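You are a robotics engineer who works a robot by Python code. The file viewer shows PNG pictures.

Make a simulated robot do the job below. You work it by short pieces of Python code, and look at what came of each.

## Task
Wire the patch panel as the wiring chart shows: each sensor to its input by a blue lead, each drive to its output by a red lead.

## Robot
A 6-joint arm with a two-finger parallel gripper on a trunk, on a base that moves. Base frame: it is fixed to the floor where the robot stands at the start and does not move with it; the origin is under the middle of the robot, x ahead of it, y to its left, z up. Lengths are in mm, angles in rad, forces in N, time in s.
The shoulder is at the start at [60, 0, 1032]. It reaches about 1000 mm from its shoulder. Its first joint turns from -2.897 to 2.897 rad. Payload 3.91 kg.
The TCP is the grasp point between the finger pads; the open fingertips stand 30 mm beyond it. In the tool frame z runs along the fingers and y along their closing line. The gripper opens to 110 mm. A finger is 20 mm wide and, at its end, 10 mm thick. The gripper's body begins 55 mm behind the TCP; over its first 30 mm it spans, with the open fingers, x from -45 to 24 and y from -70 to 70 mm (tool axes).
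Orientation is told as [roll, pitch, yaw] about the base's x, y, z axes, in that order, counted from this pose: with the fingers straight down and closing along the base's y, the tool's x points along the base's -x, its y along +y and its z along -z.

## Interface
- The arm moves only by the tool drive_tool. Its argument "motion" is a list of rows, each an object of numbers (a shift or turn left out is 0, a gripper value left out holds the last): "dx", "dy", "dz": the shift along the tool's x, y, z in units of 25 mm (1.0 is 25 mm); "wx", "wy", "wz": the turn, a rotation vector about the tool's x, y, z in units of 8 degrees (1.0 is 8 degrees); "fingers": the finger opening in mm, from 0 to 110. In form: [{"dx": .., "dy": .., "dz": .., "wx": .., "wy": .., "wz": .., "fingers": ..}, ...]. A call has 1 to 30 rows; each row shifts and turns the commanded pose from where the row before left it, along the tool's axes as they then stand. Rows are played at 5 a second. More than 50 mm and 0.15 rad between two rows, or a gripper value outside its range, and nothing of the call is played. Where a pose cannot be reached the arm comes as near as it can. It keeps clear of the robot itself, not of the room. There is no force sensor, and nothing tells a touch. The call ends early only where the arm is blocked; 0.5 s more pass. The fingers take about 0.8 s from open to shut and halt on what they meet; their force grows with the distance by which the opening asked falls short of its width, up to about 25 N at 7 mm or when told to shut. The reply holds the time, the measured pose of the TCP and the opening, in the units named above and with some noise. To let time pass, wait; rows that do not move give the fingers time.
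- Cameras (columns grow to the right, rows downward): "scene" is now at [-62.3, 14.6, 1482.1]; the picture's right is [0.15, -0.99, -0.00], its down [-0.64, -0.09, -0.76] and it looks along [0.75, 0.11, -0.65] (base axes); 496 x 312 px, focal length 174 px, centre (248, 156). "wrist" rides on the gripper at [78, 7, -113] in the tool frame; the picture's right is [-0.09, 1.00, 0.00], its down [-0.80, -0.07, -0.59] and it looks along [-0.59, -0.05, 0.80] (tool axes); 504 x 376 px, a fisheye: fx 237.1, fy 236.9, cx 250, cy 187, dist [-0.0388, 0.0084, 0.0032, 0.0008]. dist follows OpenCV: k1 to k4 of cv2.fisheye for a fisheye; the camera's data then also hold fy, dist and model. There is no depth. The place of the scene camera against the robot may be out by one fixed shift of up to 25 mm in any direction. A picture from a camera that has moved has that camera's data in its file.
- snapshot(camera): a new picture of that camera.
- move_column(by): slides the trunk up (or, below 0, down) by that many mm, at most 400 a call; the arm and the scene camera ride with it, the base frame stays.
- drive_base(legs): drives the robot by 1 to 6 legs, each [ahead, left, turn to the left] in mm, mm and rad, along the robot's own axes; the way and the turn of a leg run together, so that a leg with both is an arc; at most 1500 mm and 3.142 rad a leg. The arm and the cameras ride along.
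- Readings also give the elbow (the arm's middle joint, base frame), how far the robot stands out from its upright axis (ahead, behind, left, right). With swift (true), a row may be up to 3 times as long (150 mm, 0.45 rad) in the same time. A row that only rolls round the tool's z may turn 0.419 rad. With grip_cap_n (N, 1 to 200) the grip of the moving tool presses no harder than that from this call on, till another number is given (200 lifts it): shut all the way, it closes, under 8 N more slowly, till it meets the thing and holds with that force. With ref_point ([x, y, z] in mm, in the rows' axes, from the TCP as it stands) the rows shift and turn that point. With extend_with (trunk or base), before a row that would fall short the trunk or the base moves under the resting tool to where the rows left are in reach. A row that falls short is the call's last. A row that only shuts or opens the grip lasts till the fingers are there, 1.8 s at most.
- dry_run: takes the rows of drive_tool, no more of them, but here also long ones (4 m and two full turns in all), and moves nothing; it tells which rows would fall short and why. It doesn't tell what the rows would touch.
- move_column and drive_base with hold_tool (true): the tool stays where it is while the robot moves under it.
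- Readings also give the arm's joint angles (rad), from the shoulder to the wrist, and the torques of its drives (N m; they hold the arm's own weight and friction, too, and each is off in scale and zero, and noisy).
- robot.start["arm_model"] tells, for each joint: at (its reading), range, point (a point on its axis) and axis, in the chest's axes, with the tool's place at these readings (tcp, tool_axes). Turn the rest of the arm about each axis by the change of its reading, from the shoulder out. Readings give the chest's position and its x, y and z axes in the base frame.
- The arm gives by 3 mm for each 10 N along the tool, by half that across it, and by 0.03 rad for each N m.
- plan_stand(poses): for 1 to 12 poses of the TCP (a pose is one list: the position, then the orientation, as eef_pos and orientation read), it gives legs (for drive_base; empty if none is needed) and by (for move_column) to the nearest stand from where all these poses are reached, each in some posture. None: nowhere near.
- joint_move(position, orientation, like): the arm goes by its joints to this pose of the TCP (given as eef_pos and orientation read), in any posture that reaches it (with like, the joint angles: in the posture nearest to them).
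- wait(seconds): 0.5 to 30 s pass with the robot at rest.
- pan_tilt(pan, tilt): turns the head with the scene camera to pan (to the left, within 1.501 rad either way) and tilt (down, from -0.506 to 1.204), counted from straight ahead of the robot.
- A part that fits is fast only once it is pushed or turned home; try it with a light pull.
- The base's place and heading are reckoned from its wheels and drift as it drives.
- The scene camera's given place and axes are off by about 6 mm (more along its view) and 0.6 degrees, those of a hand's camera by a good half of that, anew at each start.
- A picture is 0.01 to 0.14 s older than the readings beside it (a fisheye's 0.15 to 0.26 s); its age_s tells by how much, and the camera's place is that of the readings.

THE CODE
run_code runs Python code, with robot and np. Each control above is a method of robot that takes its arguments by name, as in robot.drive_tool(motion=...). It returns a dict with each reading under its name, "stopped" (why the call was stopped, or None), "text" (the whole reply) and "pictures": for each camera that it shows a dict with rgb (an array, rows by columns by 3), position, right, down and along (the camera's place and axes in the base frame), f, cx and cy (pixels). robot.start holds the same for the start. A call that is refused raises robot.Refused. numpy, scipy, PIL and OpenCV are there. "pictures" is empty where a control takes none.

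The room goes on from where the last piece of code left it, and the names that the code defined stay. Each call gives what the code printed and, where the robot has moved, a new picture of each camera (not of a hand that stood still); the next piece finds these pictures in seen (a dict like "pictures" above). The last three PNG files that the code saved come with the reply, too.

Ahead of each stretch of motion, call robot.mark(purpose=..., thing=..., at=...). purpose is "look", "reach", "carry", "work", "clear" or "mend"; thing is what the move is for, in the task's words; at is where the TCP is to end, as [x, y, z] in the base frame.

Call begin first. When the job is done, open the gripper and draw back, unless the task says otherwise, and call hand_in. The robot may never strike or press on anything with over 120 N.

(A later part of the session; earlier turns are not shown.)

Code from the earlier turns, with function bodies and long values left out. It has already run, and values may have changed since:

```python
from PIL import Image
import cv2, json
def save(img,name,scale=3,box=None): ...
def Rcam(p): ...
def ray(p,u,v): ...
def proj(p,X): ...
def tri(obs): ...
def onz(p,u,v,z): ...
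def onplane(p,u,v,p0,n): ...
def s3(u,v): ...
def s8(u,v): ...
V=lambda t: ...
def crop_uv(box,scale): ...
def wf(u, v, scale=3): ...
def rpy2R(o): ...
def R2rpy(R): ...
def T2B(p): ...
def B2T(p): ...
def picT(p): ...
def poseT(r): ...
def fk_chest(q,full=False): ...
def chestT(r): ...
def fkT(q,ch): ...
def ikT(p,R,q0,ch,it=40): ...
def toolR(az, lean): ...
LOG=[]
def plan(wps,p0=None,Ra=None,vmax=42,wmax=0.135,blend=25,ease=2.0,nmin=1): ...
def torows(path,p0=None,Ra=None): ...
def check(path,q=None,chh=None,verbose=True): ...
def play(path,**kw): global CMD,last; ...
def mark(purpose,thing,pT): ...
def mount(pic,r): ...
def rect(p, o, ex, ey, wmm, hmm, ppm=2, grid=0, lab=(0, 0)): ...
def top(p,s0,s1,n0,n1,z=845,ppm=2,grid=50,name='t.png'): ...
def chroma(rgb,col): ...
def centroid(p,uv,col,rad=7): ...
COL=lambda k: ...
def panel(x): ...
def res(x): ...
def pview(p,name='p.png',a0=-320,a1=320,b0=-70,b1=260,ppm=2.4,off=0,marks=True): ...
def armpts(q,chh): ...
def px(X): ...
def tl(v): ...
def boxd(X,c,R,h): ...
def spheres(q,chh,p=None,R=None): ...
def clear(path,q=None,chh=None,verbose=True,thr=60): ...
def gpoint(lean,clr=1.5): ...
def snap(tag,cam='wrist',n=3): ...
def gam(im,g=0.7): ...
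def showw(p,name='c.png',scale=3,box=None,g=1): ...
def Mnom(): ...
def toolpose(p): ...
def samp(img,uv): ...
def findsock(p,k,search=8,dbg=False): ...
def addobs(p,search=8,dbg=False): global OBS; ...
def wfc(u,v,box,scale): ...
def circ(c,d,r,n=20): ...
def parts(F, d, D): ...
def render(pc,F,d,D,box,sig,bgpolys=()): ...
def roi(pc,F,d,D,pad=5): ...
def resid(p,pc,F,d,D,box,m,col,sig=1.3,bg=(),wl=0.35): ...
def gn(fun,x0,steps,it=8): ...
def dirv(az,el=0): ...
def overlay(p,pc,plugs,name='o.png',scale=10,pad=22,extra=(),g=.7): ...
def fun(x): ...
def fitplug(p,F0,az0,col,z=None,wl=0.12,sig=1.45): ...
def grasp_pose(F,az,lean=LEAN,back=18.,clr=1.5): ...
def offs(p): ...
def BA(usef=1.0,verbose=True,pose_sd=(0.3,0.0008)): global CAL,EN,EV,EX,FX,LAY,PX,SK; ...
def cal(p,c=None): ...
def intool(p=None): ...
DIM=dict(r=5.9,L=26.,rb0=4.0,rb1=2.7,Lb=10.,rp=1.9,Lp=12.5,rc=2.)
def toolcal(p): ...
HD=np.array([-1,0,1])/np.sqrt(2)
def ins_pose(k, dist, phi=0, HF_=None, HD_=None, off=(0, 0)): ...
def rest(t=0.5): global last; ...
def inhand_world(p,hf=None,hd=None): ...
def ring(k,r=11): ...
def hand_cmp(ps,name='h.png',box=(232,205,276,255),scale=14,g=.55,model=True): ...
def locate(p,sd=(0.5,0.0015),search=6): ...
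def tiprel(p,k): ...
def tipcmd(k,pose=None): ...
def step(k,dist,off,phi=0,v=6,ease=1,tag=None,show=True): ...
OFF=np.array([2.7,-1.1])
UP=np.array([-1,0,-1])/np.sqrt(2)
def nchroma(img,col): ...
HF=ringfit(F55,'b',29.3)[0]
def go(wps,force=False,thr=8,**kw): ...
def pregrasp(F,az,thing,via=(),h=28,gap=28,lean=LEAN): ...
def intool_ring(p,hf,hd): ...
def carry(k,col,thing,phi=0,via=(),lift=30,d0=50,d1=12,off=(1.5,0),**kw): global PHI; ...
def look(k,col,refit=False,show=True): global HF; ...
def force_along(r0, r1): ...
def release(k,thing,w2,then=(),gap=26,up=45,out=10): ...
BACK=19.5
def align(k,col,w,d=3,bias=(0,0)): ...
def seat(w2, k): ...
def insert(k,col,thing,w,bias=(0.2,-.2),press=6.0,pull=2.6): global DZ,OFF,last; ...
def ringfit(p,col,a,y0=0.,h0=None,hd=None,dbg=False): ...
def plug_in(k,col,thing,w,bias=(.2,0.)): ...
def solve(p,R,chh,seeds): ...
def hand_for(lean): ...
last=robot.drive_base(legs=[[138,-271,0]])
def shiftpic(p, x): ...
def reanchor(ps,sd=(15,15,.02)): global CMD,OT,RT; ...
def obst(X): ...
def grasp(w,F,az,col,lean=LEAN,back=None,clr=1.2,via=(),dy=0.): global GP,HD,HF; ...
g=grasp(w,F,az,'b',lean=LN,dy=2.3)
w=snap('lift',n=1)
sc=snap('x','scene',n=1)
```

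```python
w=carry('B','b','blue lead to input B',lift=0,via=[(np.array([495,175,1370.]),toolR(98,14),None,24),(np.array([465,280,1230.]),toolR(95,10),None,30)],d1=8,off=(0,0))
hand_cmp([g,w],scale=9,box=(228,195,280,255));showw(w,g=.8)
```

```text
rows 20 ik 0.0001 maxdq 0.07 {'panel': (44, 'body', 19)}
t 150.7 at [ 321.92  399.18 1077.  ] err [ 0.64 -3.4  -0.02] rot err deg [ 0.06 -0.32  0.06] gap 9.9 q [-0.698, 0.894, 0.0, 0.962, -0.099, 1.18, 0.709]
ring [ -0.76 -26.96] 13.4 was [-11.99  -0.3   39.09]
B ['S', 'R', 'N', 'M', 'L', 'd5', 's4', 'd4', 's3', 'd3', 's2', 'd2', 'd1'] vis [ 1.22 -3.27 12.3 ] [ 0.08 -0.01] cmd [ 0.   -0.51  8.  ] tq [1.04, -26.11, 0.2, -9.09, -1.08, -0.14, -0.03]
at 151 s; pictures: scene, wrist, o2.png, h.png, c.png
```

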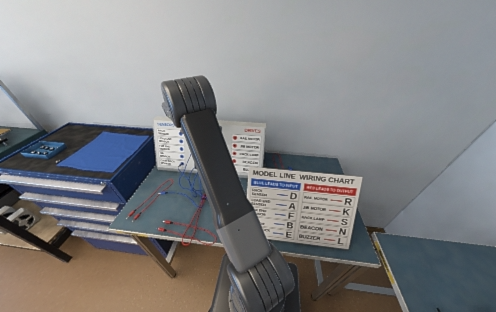

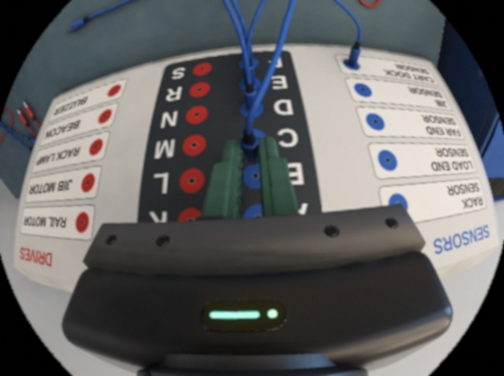

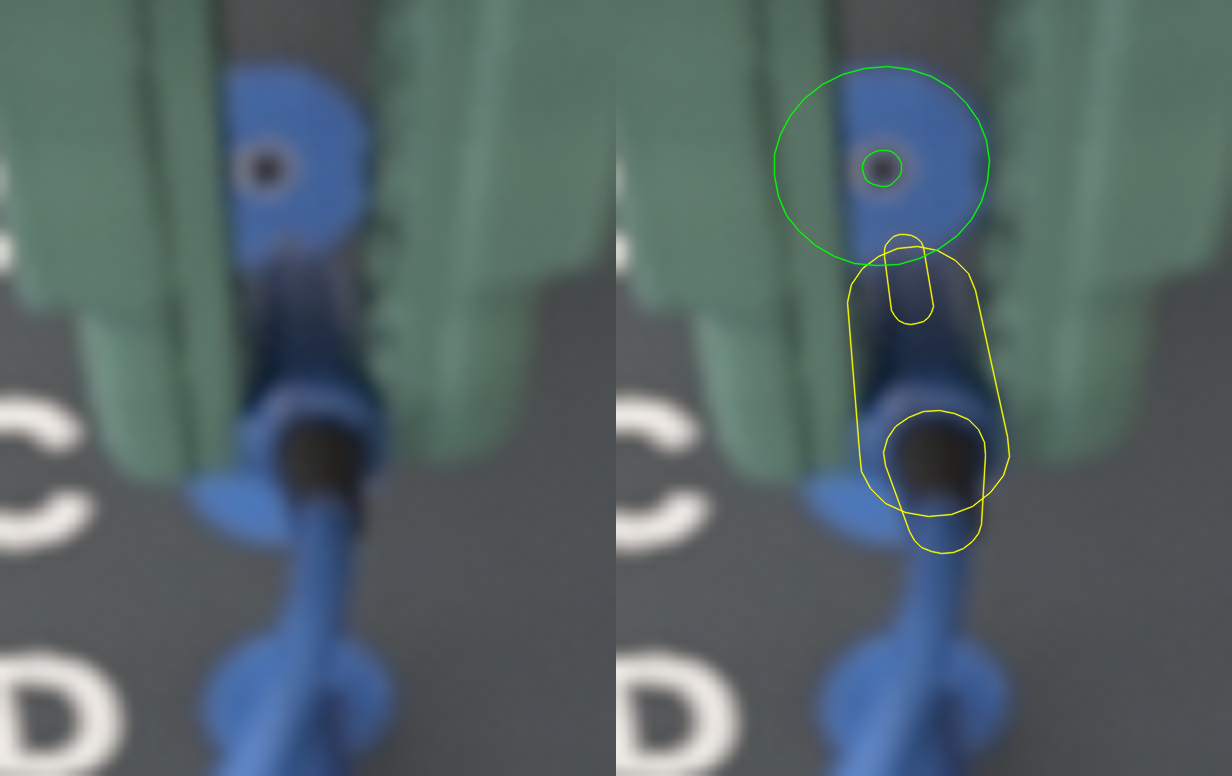

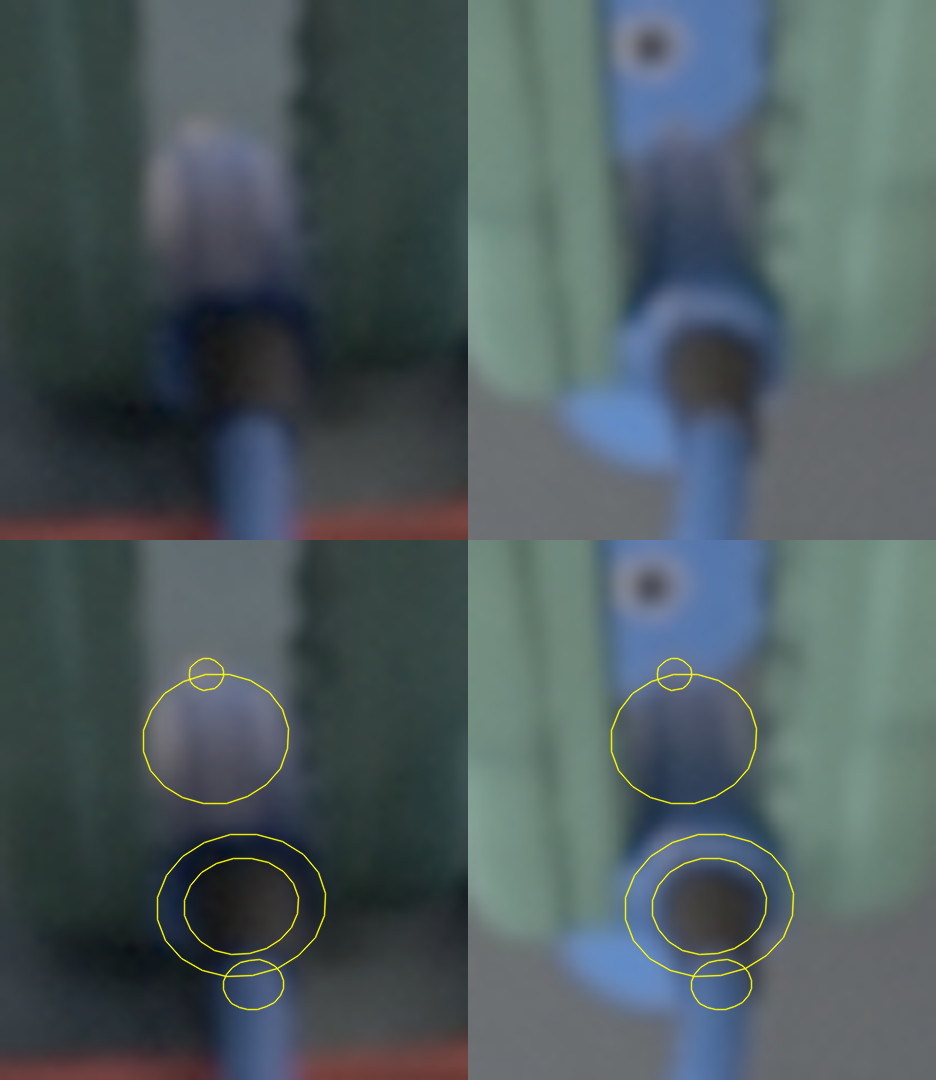

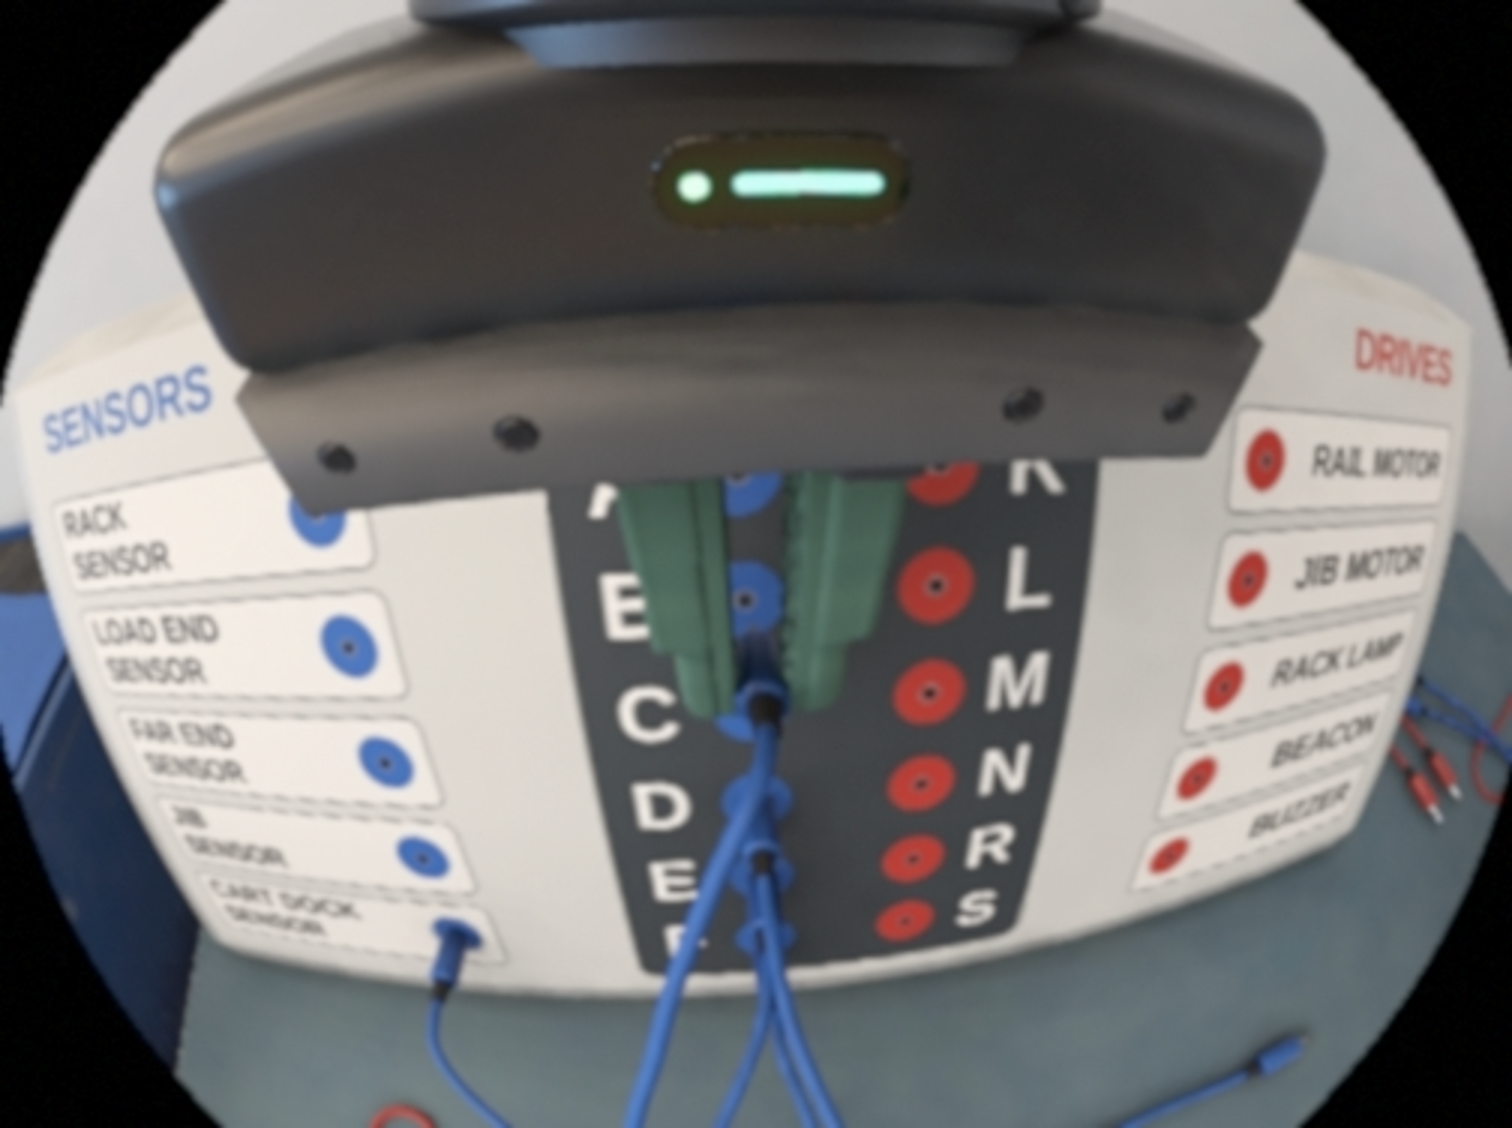

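```python
def seat(w2,k):
    it=intool();v=HF-DIM['L']*HD-it['position'];up=np.cross([0,1.,0],HD);up=up if up@UP>0 else -up
    return w2['vis'][2]-(w2['vis'][1]+0.3)/abs((v@up)/(v@HD))
w2=plug_in('B','b','blue lead in input B',w,bias=(0,0.))
```

```text
t 152.2 at [ 321.03  409.92 1075.  ] err [ 1.01 -2.92 -0.86] rot err deg [ 0.06 -0.32  0.06] gap 9.9 q [-0.688, 0.916, 0.0, 0.92, -0.098, 1.197, 0.698]
B ['S', 'R', 'N', 'M', 'L', 'K', 'd5', 's4', 'd4', 's3', 'd3', 's2', 'd2', 's1', 'd1'] vis [0.55 0.38 1.48] [ 0.07 -0.03] cmd [-1.22  2.76 -1.8 ] tq [0.67, -26.55, 0.28, -8.57, -1.14, -0.1, 0.0]
t 153.7 at [ 319.92  416.99 1070.  ] err [ 0.49 -4.29 -1.52] rot err deg [-0.4  -0.38  0.06] gap 9.9 q [-0.681, 0.941, 0.0, 0.888, -0.094, 1.21, 0.688]
 half way: force 4.3 meas [-1.05 -1.11 -7.84]
t 154.9 at [ 319.67  425.57 1065.8 ] err [ 0.28 -6.13 -0.87] rot err deg [-0.86 -0.72 -0.05] gap 9.9 q [-0.674, 0.969, 0.0, 0.846, -0.089, 1.234, 0.677]
 pressed: force 12.6 meas [ -0.96  -1.65 -17.18]
t 155.7 at [ 319.94  425.5  1065.5 ] err [ 0.53 -0.57 -3.79] rot err deg [-0.23 -0.38  0.06] gap 9.9 q [-0.675, 0.955, 0.0, 0.869, -0.093, 1.211, 0.681]
B ['C', 'S', 'R', 'N', 'M', 'L', 'K', 'd5', 's4', 'd4', 's3', 'd3', 's2', 'd2', 's1', 'd1'] vis [  0.24  -2.11 -15.21] [ 0.07 -0.2 ] cmd [ -1.78   2.38 -16.56] tq [-0.28, -33.01, 0.43, -10.66, -1.54, -0.05, 0.06]
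 pulled: force 0.5 depth -15.2 seat -12.3
at 156 s; pictures: scene, wrist, o2.png
```

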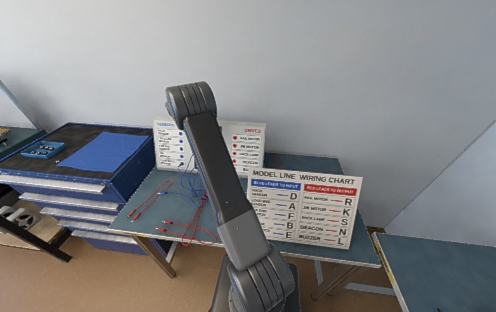

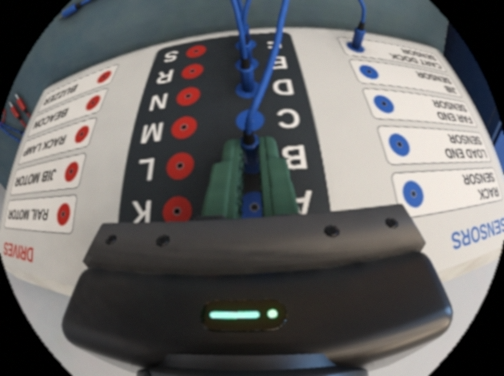

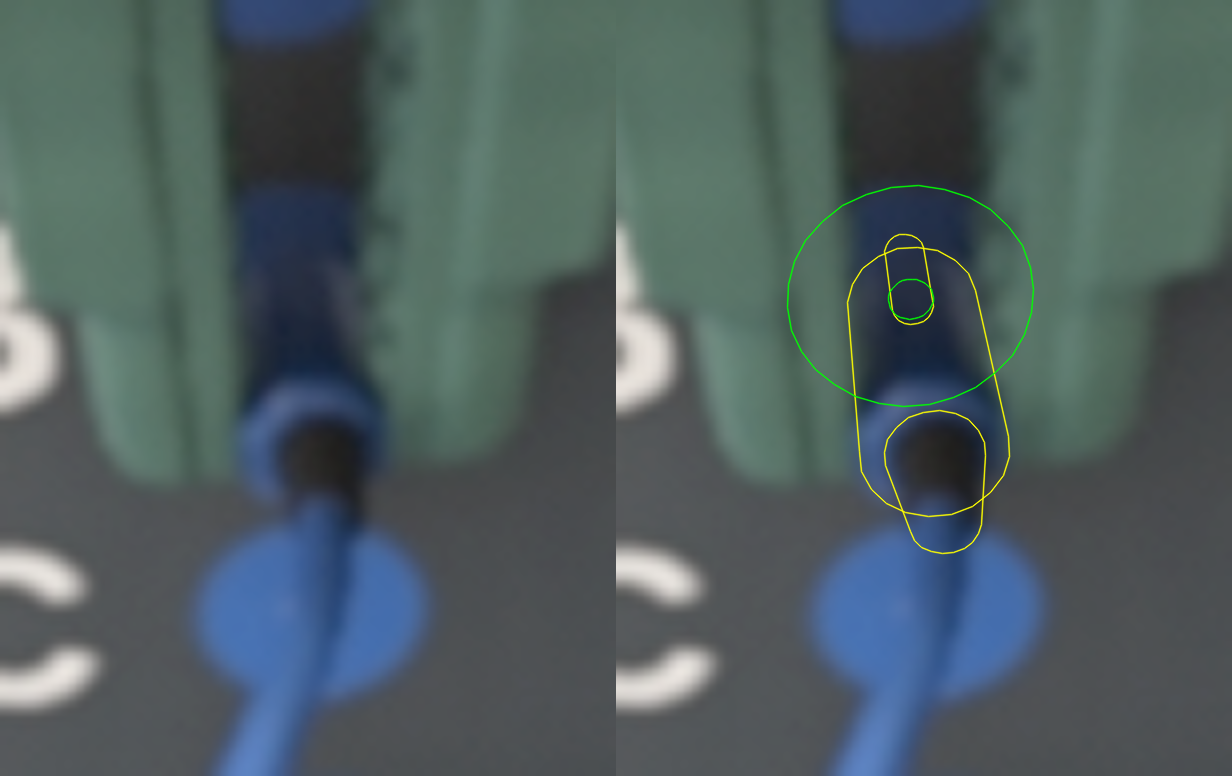

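```python
w=look('B','b')
showw(w,'a.png',2)
print(last['text'])
print(HF,HD,OFF,DZ,PHI)
```

```text
B ['C', 'S', 'R', 'N', 'M', 'L', 'K', 'd5', 's4', 'd4', 's3', 'd3', 's2', 'd2', 's1', 'd1'] vis [  0.25  -2.12 -15.21] [ 0.07 -0.2 ] cmd [ -1.78   2.38 -16.56] tq [-0.28, -33.01, 0.43, -10.66, -1.54, -0.05, 0.06]
clock: 156.2
eef_pos: [936.1, 269.6, 1065.5]
orientation: [-0.004, -0.138, 1.062]
finger_gap: 9.9
joint angles: [-0.675, 0.953, 0.0, 0.874, -0.094, 1.206, 0.682]
joint torques: [-0.28, -33.01, 0.43, -10.66, -1.54, -0.05, 0.06]
elbow: [904.7, -101.2, 1403.9]
trunk travel left (down, up): [-530.0, 10.0]
robot x, y, heading: [920.9, -473.8, 1.04]
stands out: [683.0, 280.0, 467.0, 280.0]
chest position: [922.4, -468.7, 1115.0]
chest axes: [[0.5059, 0.8626, -0.0024], [-0.8626, 0.5059, -0.0018], [-0.0003, 0.003, 1.0]]
head pan, tilt: [0.148, 0.707]
[-11.71  -0.3   39.51] [-0.84  0.    0.54] [-1.78  2.38] -3.2793511642037334 0
at 156 s; pictures: o2.png, a.png
```

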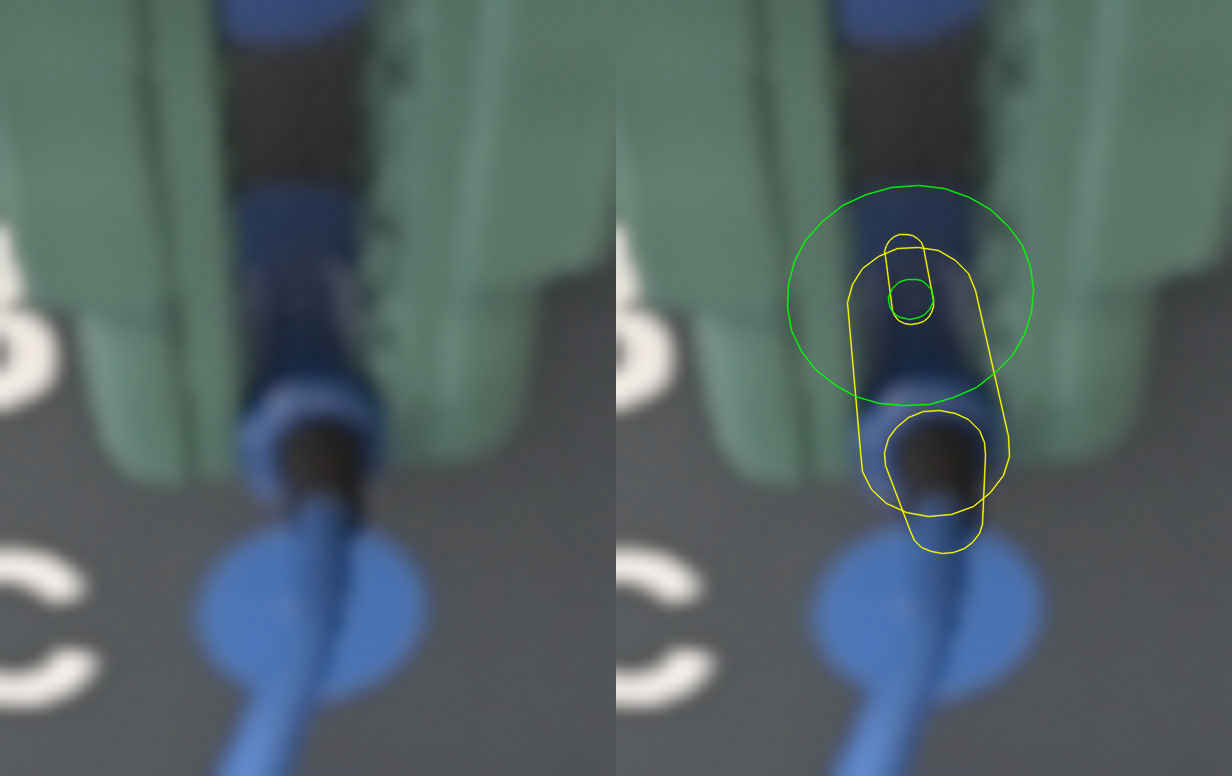

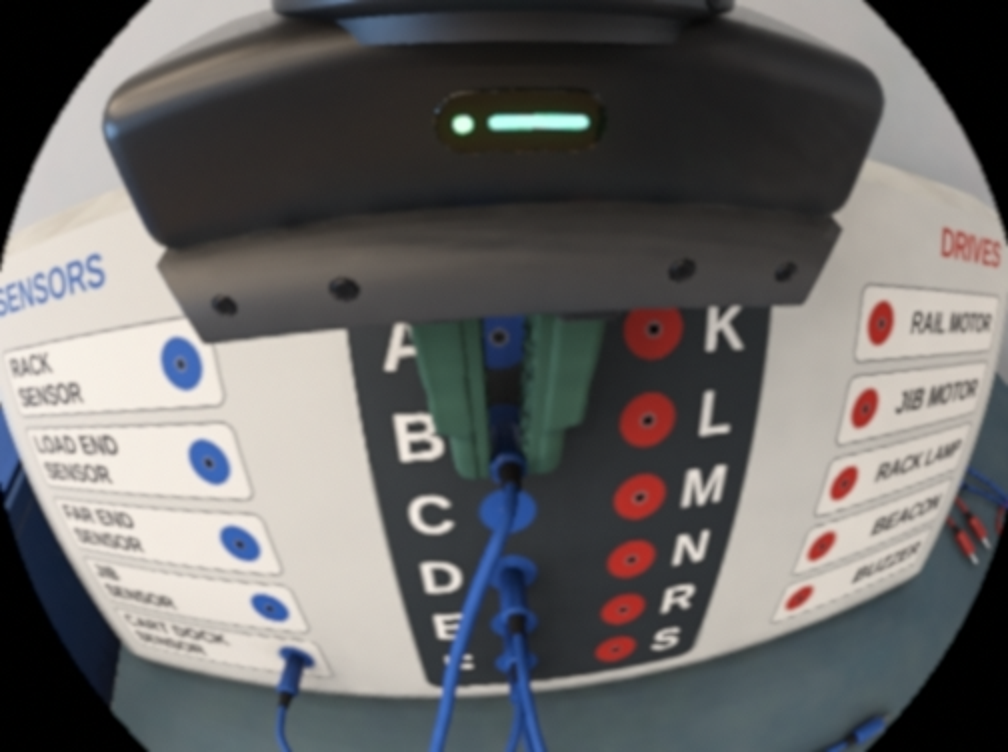

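```python
print(tipcmd('B',poseT(last)))
r0=last
OFF=np.array([-1.78,0.8])
mark('work','press home: blue lead in input B',ins_pose('B',-12.5,0)[0])
play(plan([ins_pose('B',-24.5,0,off=OFF)],vmax=4,ease=1));print('press',force_along(r0,last),tipcmd('B',poseT(last)))
mark('work','light pull: blue lead in input B',ins_pose('B',-12.5,0)[0])
play(plan([ins_pose('B',-14.2,0,off=OFF)],vmax=6,ease=1));rest()
print('pull',force_along(r0,last),tipcmd('B',poseT(last)))
w2=look('B','b');print(seat(w2,'B'))
```

```text
[ -1.09  -1.49 -17.44]
t 157.2 at [ 319.1   426.17 1065.9 ] err [-0.28 -6.43  1.38] rot err deg [-0.52 -0.44 -0.07] gap 9.9 q [-0.672, 0.967, 0.0, 0.848, -0.089, 1.225, 0.677]
press 11.286970241281885 [ -1.73  -1.05 -17.84]
t 158.2 at [ 320.83  424.74 1065.3 ] err [ 1.41  1.48 -3.56] rot err deg [ 0.4  -0.09  0.09] gap 9.9 q [-0.677, 0.944, 0.0, 0.892, -0.098, 1.189, 0.686]
pull -7.175774567795095 [ -0.32  -1.41 -16.69]
B ['C', 'S', 'R', 'N', 'M', 'L', 'K', 'd5', 's4', 'd4', 's3', 'd3', 's2', 'd2', 's1', 'd1'] vis [  0.28  -2.02 -14.23] [-0.02  0.34] cmd [ -1.78   0.8  -14.2 ] tq [-1.01, -30.95, 0.62, -8.63, -0.79, 1.13, 0.03]
-11.435782979815933
at 159 s; pictures: scene, wrist, o2.png
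```

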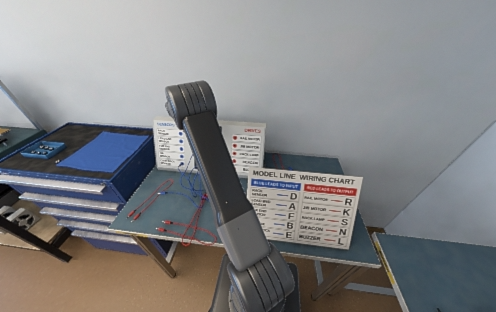

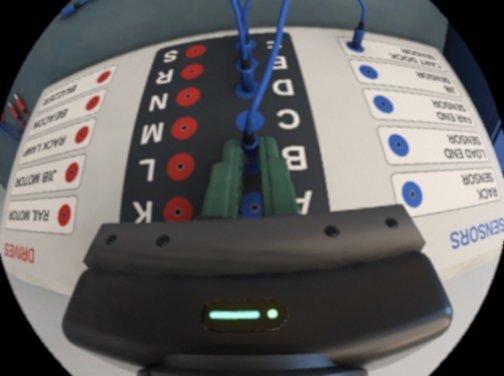

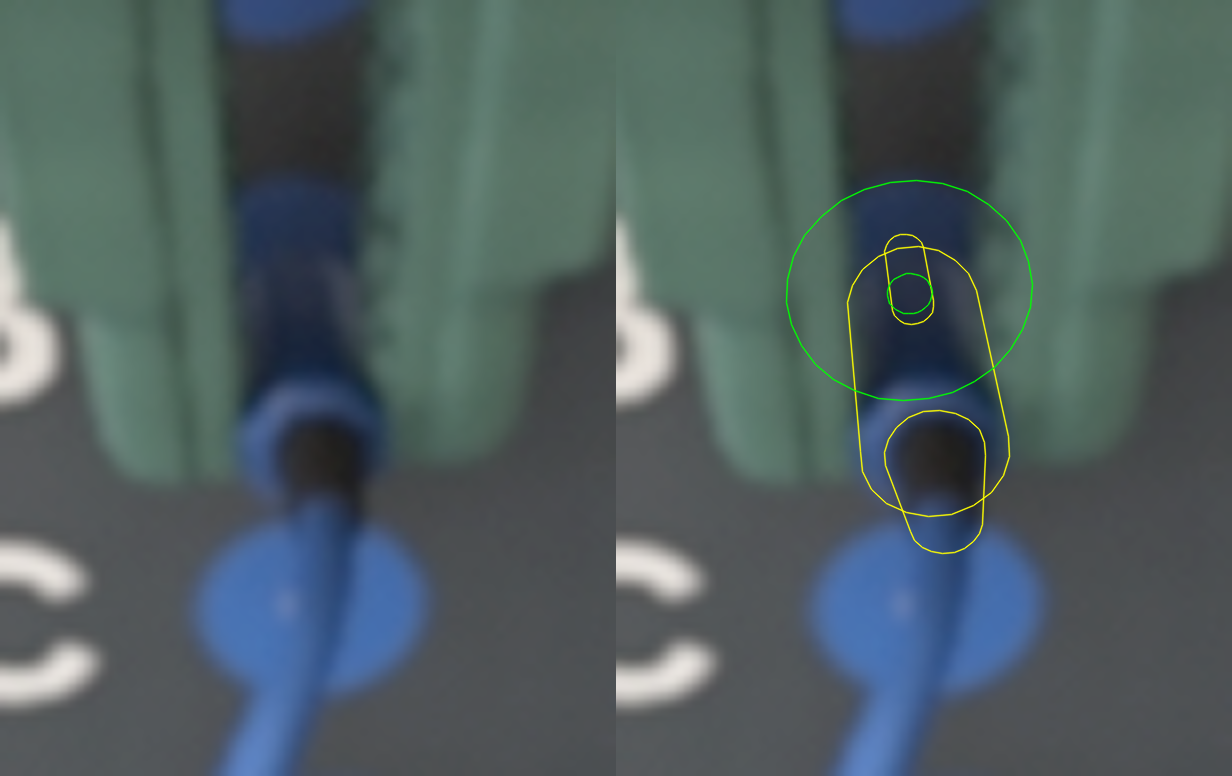

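```python
sc=snap('sc','scene',6)
im=gam(np.clip(sc['frgb'],0,255),.8)[110:260,100:300]
Image.fromarray(cv2.resize(im,None,fx=6,fy=6,interpolation=cv2.INTER_CUBIC)).save('a.png')
print([ (i,p['tag'],p['cam']) for i,p in enumerate(LOG)][-14:])
```

```text
[(49, 'drv', 'wrist'), (50, 'pre', 'wrist'), (51, 'grip', 'wrist'), (52, 'lift', 'wrist'), (53, 'lift', 'wrist'), (54, 'x', 'scene'), (55, 'lift', 'wrist'), (56, 'x', 'scene'), (57, 'B', 'wrist'), (58, 'B', 'wrist'), (59, 'B', 'wrist'), (60, 'B', 'wrist'), (61, 'B', 'wrist'), (62, 'sc', 'scene')]
at 159 s; pictures: a.png
```

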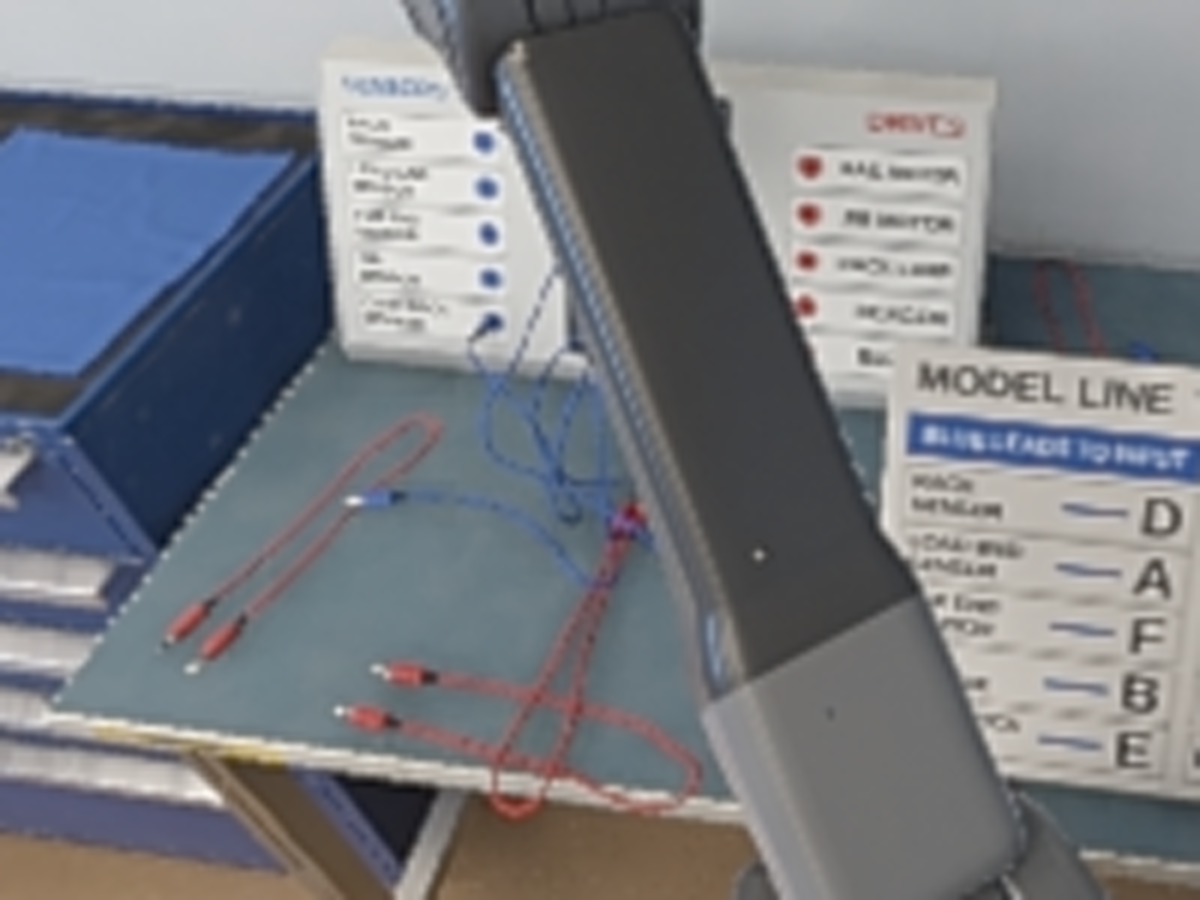

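```python
v=release('B','blue lead in input B',w2,then=[(np.array([345,320,1135.]),toolR(80,20),26),(np.array([385,190,1075.]),toolR(50,12),26)])
showw(v,'a.png',2.5)
top(cal(v),200,620,0,380,z=853,ppm=3);
```

```text
rows 12 ik 0.0002 {'panel': (19, 'body', 0)}
t 162.1 at [ 385.98  188.6  1074.1 ] err [ 0.98 -1.4  -0.9 ] rot err deg [-0.16 -0.16  0.33] gap 26.1 q [-0.927, 0.524, 0.0, 1.669, -0.253, 0.974, 1.749]
at 163 s; pictures: scene, wrist, a.png, t.png
```

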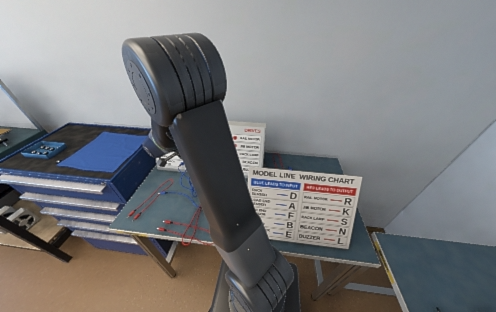

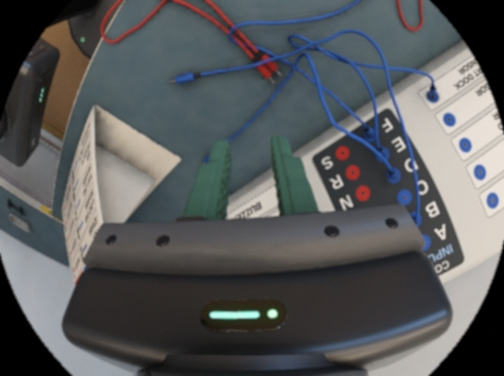

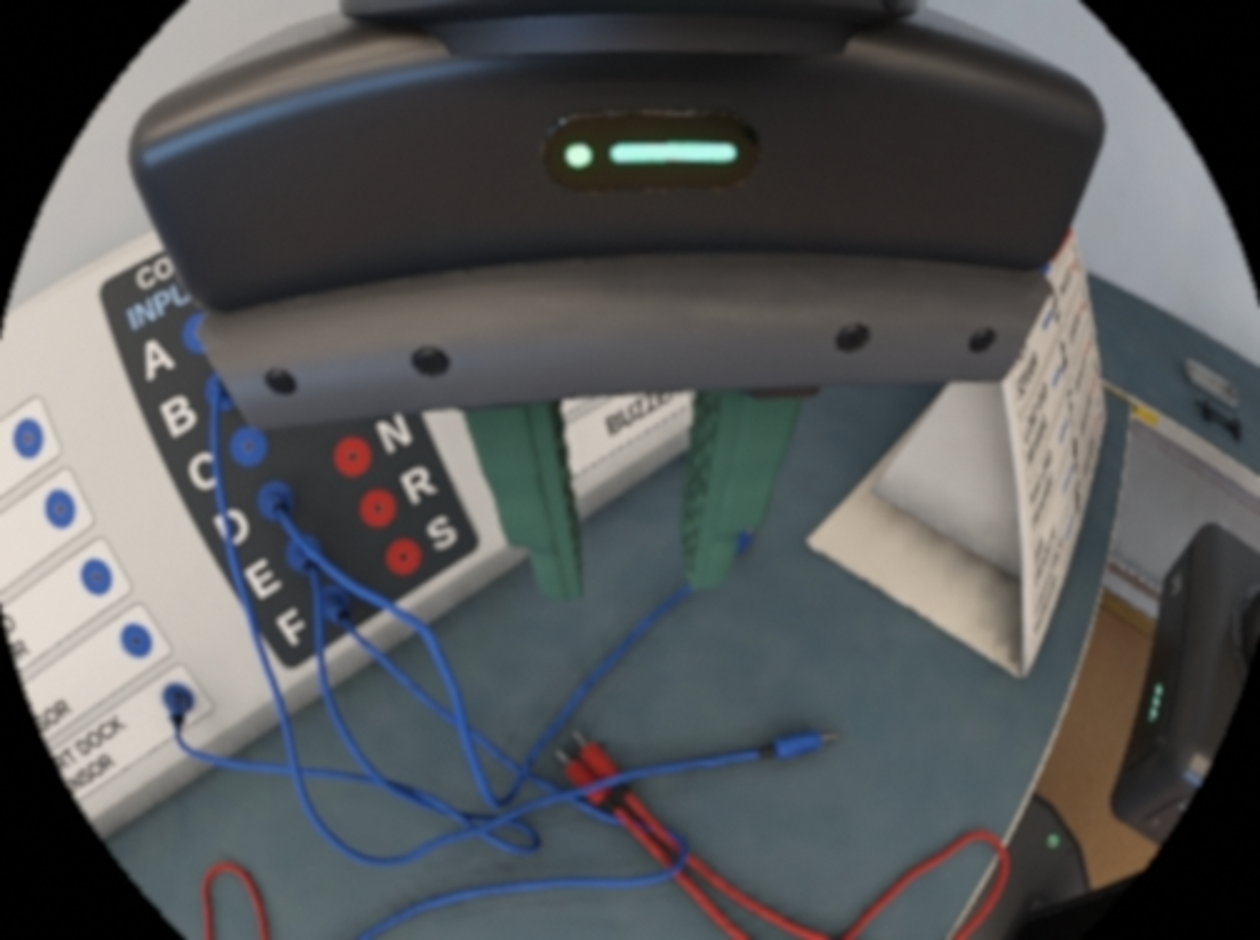

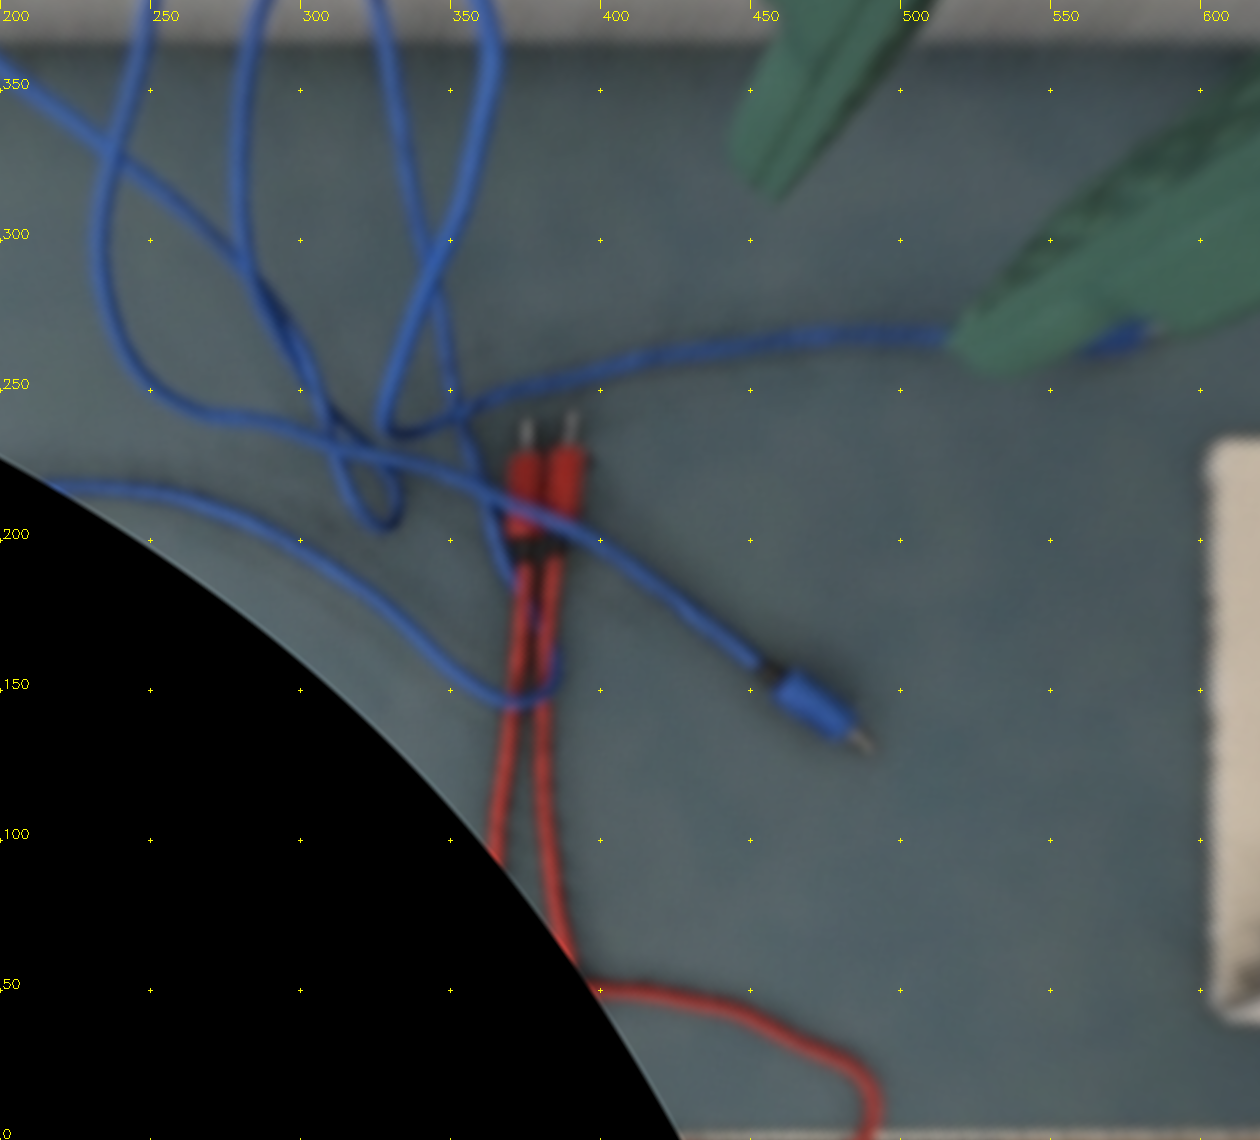

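```python
for i in (57,): print(LOG[i]['dpose'])
addobs(v,8)
reanchor([LOG[57],v])
locate(v);print(v['dpose'])
F,az,e=fitplug(v,(483,139),-35,'b');print(F,az,e)
overlay(v,cal(v),[(F,dirv(az))],'o.png',8,20)
print([j['range'] for j in robot.start['arm_model']['joints']] if 'joints' in robot.start['arm_model'] else robot.start['arm_model'])
chh=chestT(last)
for lean in (45,38,33):
  for a in (az,az+10,az+20):
    gp,gR=grasp_pose(F,a,lean=lean,back=BACK,clr=1.2)
    q,e=ikT(gp,gR,[-0.9,.7,0,1.5,-.8,1.2,2.5],chh,100);print(lean,round(a),q,e)
```

```text
[-1.85 -1.66 -0.84  0.   -0.   -0.  ]
shift [ 1.78 -1.37] 0.03023679620767488 rms 0.40489369636642664 sd [0.89 0.67 0.07]
[ 0.51 -0.24  0.37  0.    0.   -0.  ]
[479.9  137.21 856.  ] -36.45966909038907 2.531123586117674
{'at': [0.65415, 0.39218, 0.0, 1.50447, 0.0, 1.24494, -0.65415], 'range': [[-2.86234, 2.86234], [-1.46608, 2.05949], [0.0, 0.0], [0.03491, 2.6529], [-2.86234, 2.86234], [-2.00713, 2.00713], [-3.00197, 3.00197]], 'point': [[59.6, 0.7, -179.9], [59.5, 0.9, 0.1], [98.5, -29.0, 119.4], [153.0, -70.6, 416.7], [227.0, -127.4, 332.6], [371.4, -320.2, 254.5], [371.5, -320.3, 184.5]], 'axis': [[0.0005, -0.0009, -1.0], [0.6085, 0.7935, -0.0004], [0.0, 0.0, 0.0], [0.6085, 0.7935, -0.0004], [0.7519, -0.5768, -0.3192], [0.6085, 0.7935, -0.0005], [0.0005, -0.0009, -1.0]], 'slides': [False, False, False, False, False, False, False], 'tcp': [371.5, -320.4, 49.5], 'tool_axes': [[-1.0, 0.0001, -0.0005], [0.0001, 1.0, -0.0009], [0.0005, -0.0009, -1.0]]}
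45 -36 [-0.82  1.11  0.    1.44 -0.09  1.37  3.  ] 0.0668328048856351
45 -26 [-0.88  1.1   0.    1.49 -0.18  1.32  3.  ] 0.007957369954106262
45 -16 [-0.94  1.09  0.    1.54 -0.27  1.26  2.96] 3.7940869048425248e-06
38 -36 [-0.82  1.05  0.    1.52 -0.09  1.23  3.  ] 0.06292412024012735
38 -26 [-0.87  1.05  0.    1.56 -0.17  1.19  3.  ] 1.2740242732748752e-05
38 -16 [-0.92  1.04  0.    1.61 -0.25  1.13  2.95] 5.685546708959291e-06
33 -36 [-0.81  1.01  0.    1.57 -0.08  1.13  3.  ] 0.058974940982020566
33 -26 [-0.86  1.01  0.    1.61 -0.16  1.09  2.99] 2.288202723420755e-05
33 -16 [-0.91  1.    0.    1.66 -0.24  1.04  2.93] 7.478151818784558e-06
at 163 s; pictures: o.png
```

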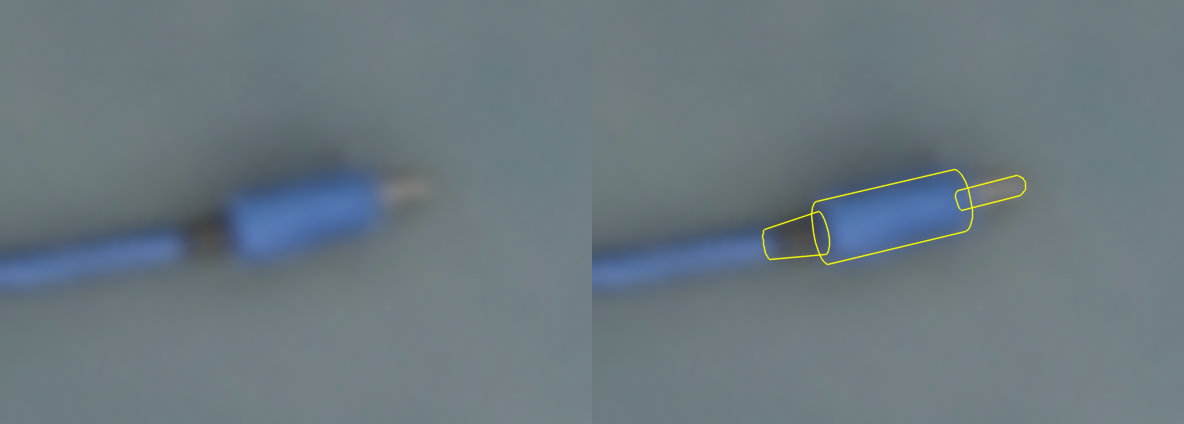

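```python
AZT=-23
Fg=F-BACK*dirv(az)+BACK*dirv(AZT)
w=pregrasp(Fg,AZT,'blue lead from input B (free plug)',via=[(np.array([430,160,985.]),toolR(-5,28),28)],gap=28,lean=38)
F2,az2,e=fitplug(w,F,az,'b');print(F2,az2,e)
overlay(w,cal(w),[(F2,dirv(az2))],'o.png',6,30)
```

```text
rows 13 ik 0.0 maxdq 0.14 {}
t 165.8 at [455.25 152.14 908.5 ] err [ 1.88 -1.26 -0.5 ] rot err deg [-0.27 -0.06  0.06] gap 27.9 q [-0.88, 0.988, 0.0, 1.585, -0.195, 1.215, 2.964]
[479.02 136.25 856.  ] -37.20726003781959 5.734618268372767
at 166 s; pictures: scene, wrist, o.png
```

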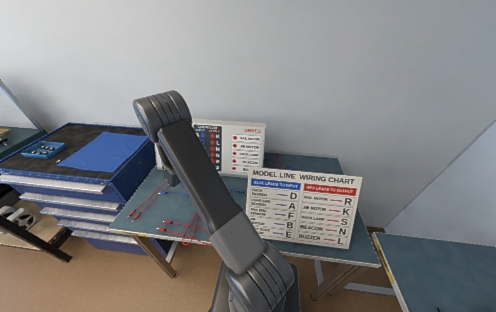

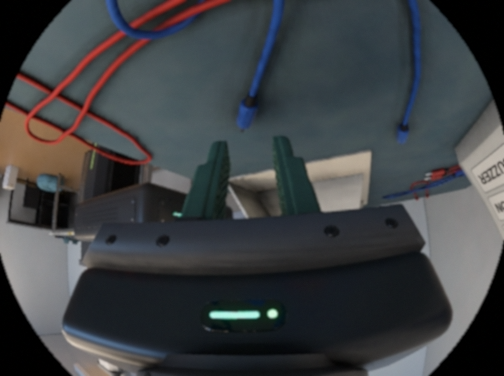

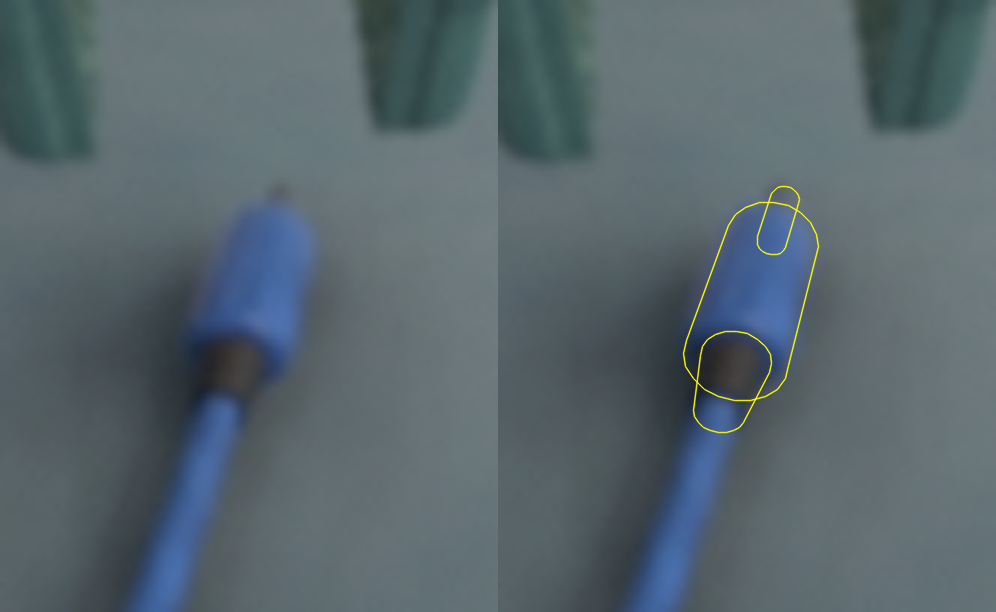

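```python
AZT=-25
Fg=F2-16*dirv(az2)+16*dirv(AZT)
gprev=GP
g=grasp(w,Fg,AZT,'b',lean=38)
hand_cmp([gprev,g])
```

```text
t 168.0 at [452.68 153.22 881.5 ] err [ 1.32 -0.34 -0.32] rot err deg [0.28 0.07 0.35] gap 10.5 q [-0.878, 1.044, 0.0, 1.566, -0.185, 1.178, 2.993]
gap 10.4 tool-target [ 0.85 -0.02  1.14] a 31.3 from table [-8.13 -0.62 39.34] ring [  0.03 -24.21] 10.6 HF [-9.78 -0.3  38.37]
at 169 s; pictures: scene, wrist, h.png
```

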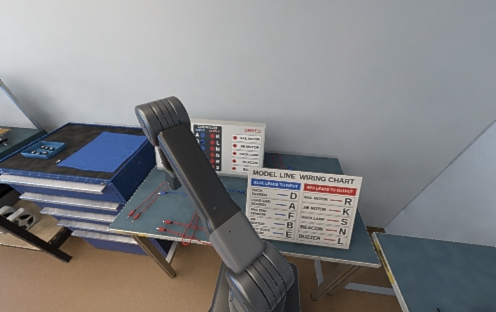

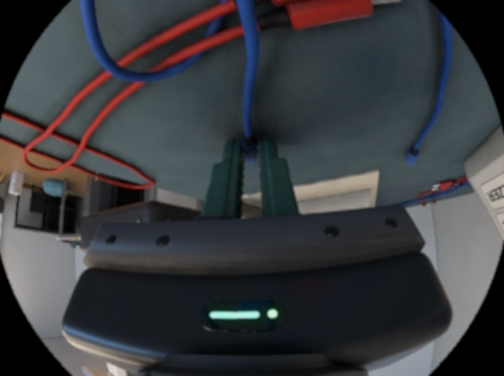

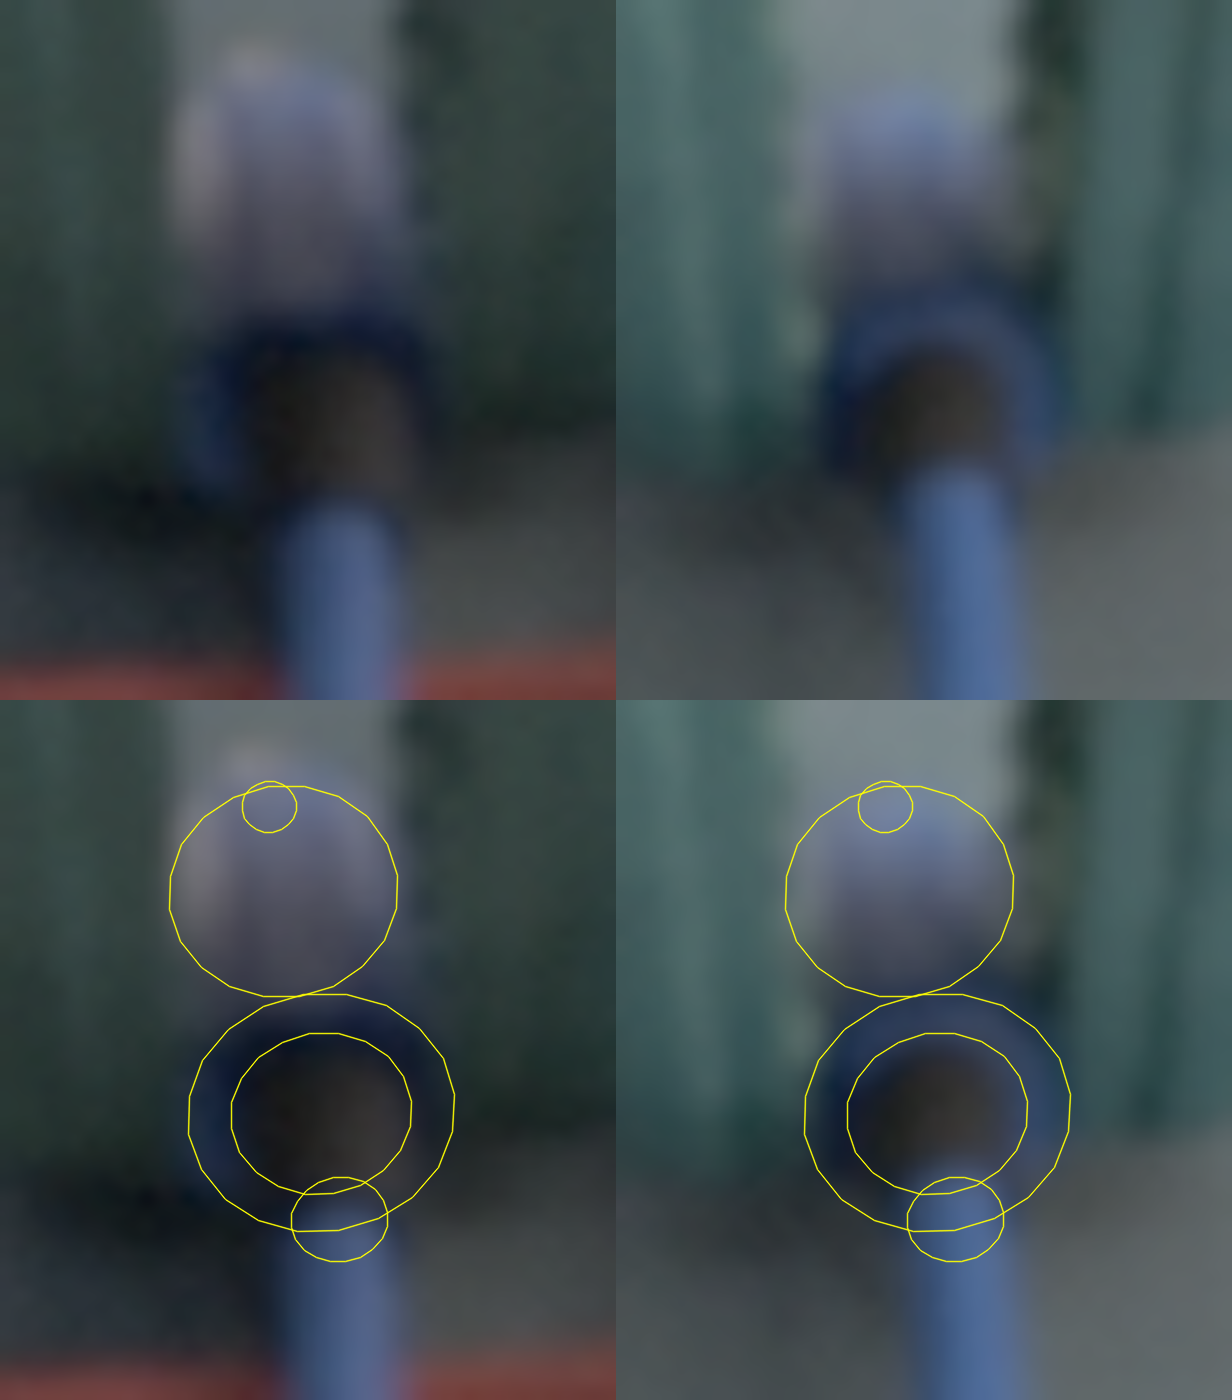

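```python
HF=HF+1.0*HD
w=carry('s4','b','blue lead from input B to JIB SENSOR',lift=45,via=[(np.array([400,150,1000.]),toolR(10,32)),(np.array([260,205,1030.]),toolR(72,28))],d1=7,off=(0,0))
showw(w,'a.png',2)
```

```text
rows 23 ik 0.0001 maxdq 0.23 {}
t 174.0 at [199.61 358.32 991.9 ] err [ 0.87 -3.24  2.16] rot err deg [-0.13 -0.32 -0.22] gap 10.4 q [-0.89, 1.068, 0.0, 0.899, -0.204, 1.037, 0.967]
ring [ -0.54 -25.43] 19.0 was [-10.57  -0.3   38.98]
s4 ['R', 'N', 'M', 'd5', 'd4', 'd3', 'd2', 'd1'] vis [ 1.15 -0.81 10.95] [ 0.33 -0.08] cmd [ 0.   -1.02  7.  ] tq [0.09, -27.92, 0.41, -8.5, -1.15, -0.19, 0.01]
at 175 s; pictures: scene, wrist, o2.png, a.png
```

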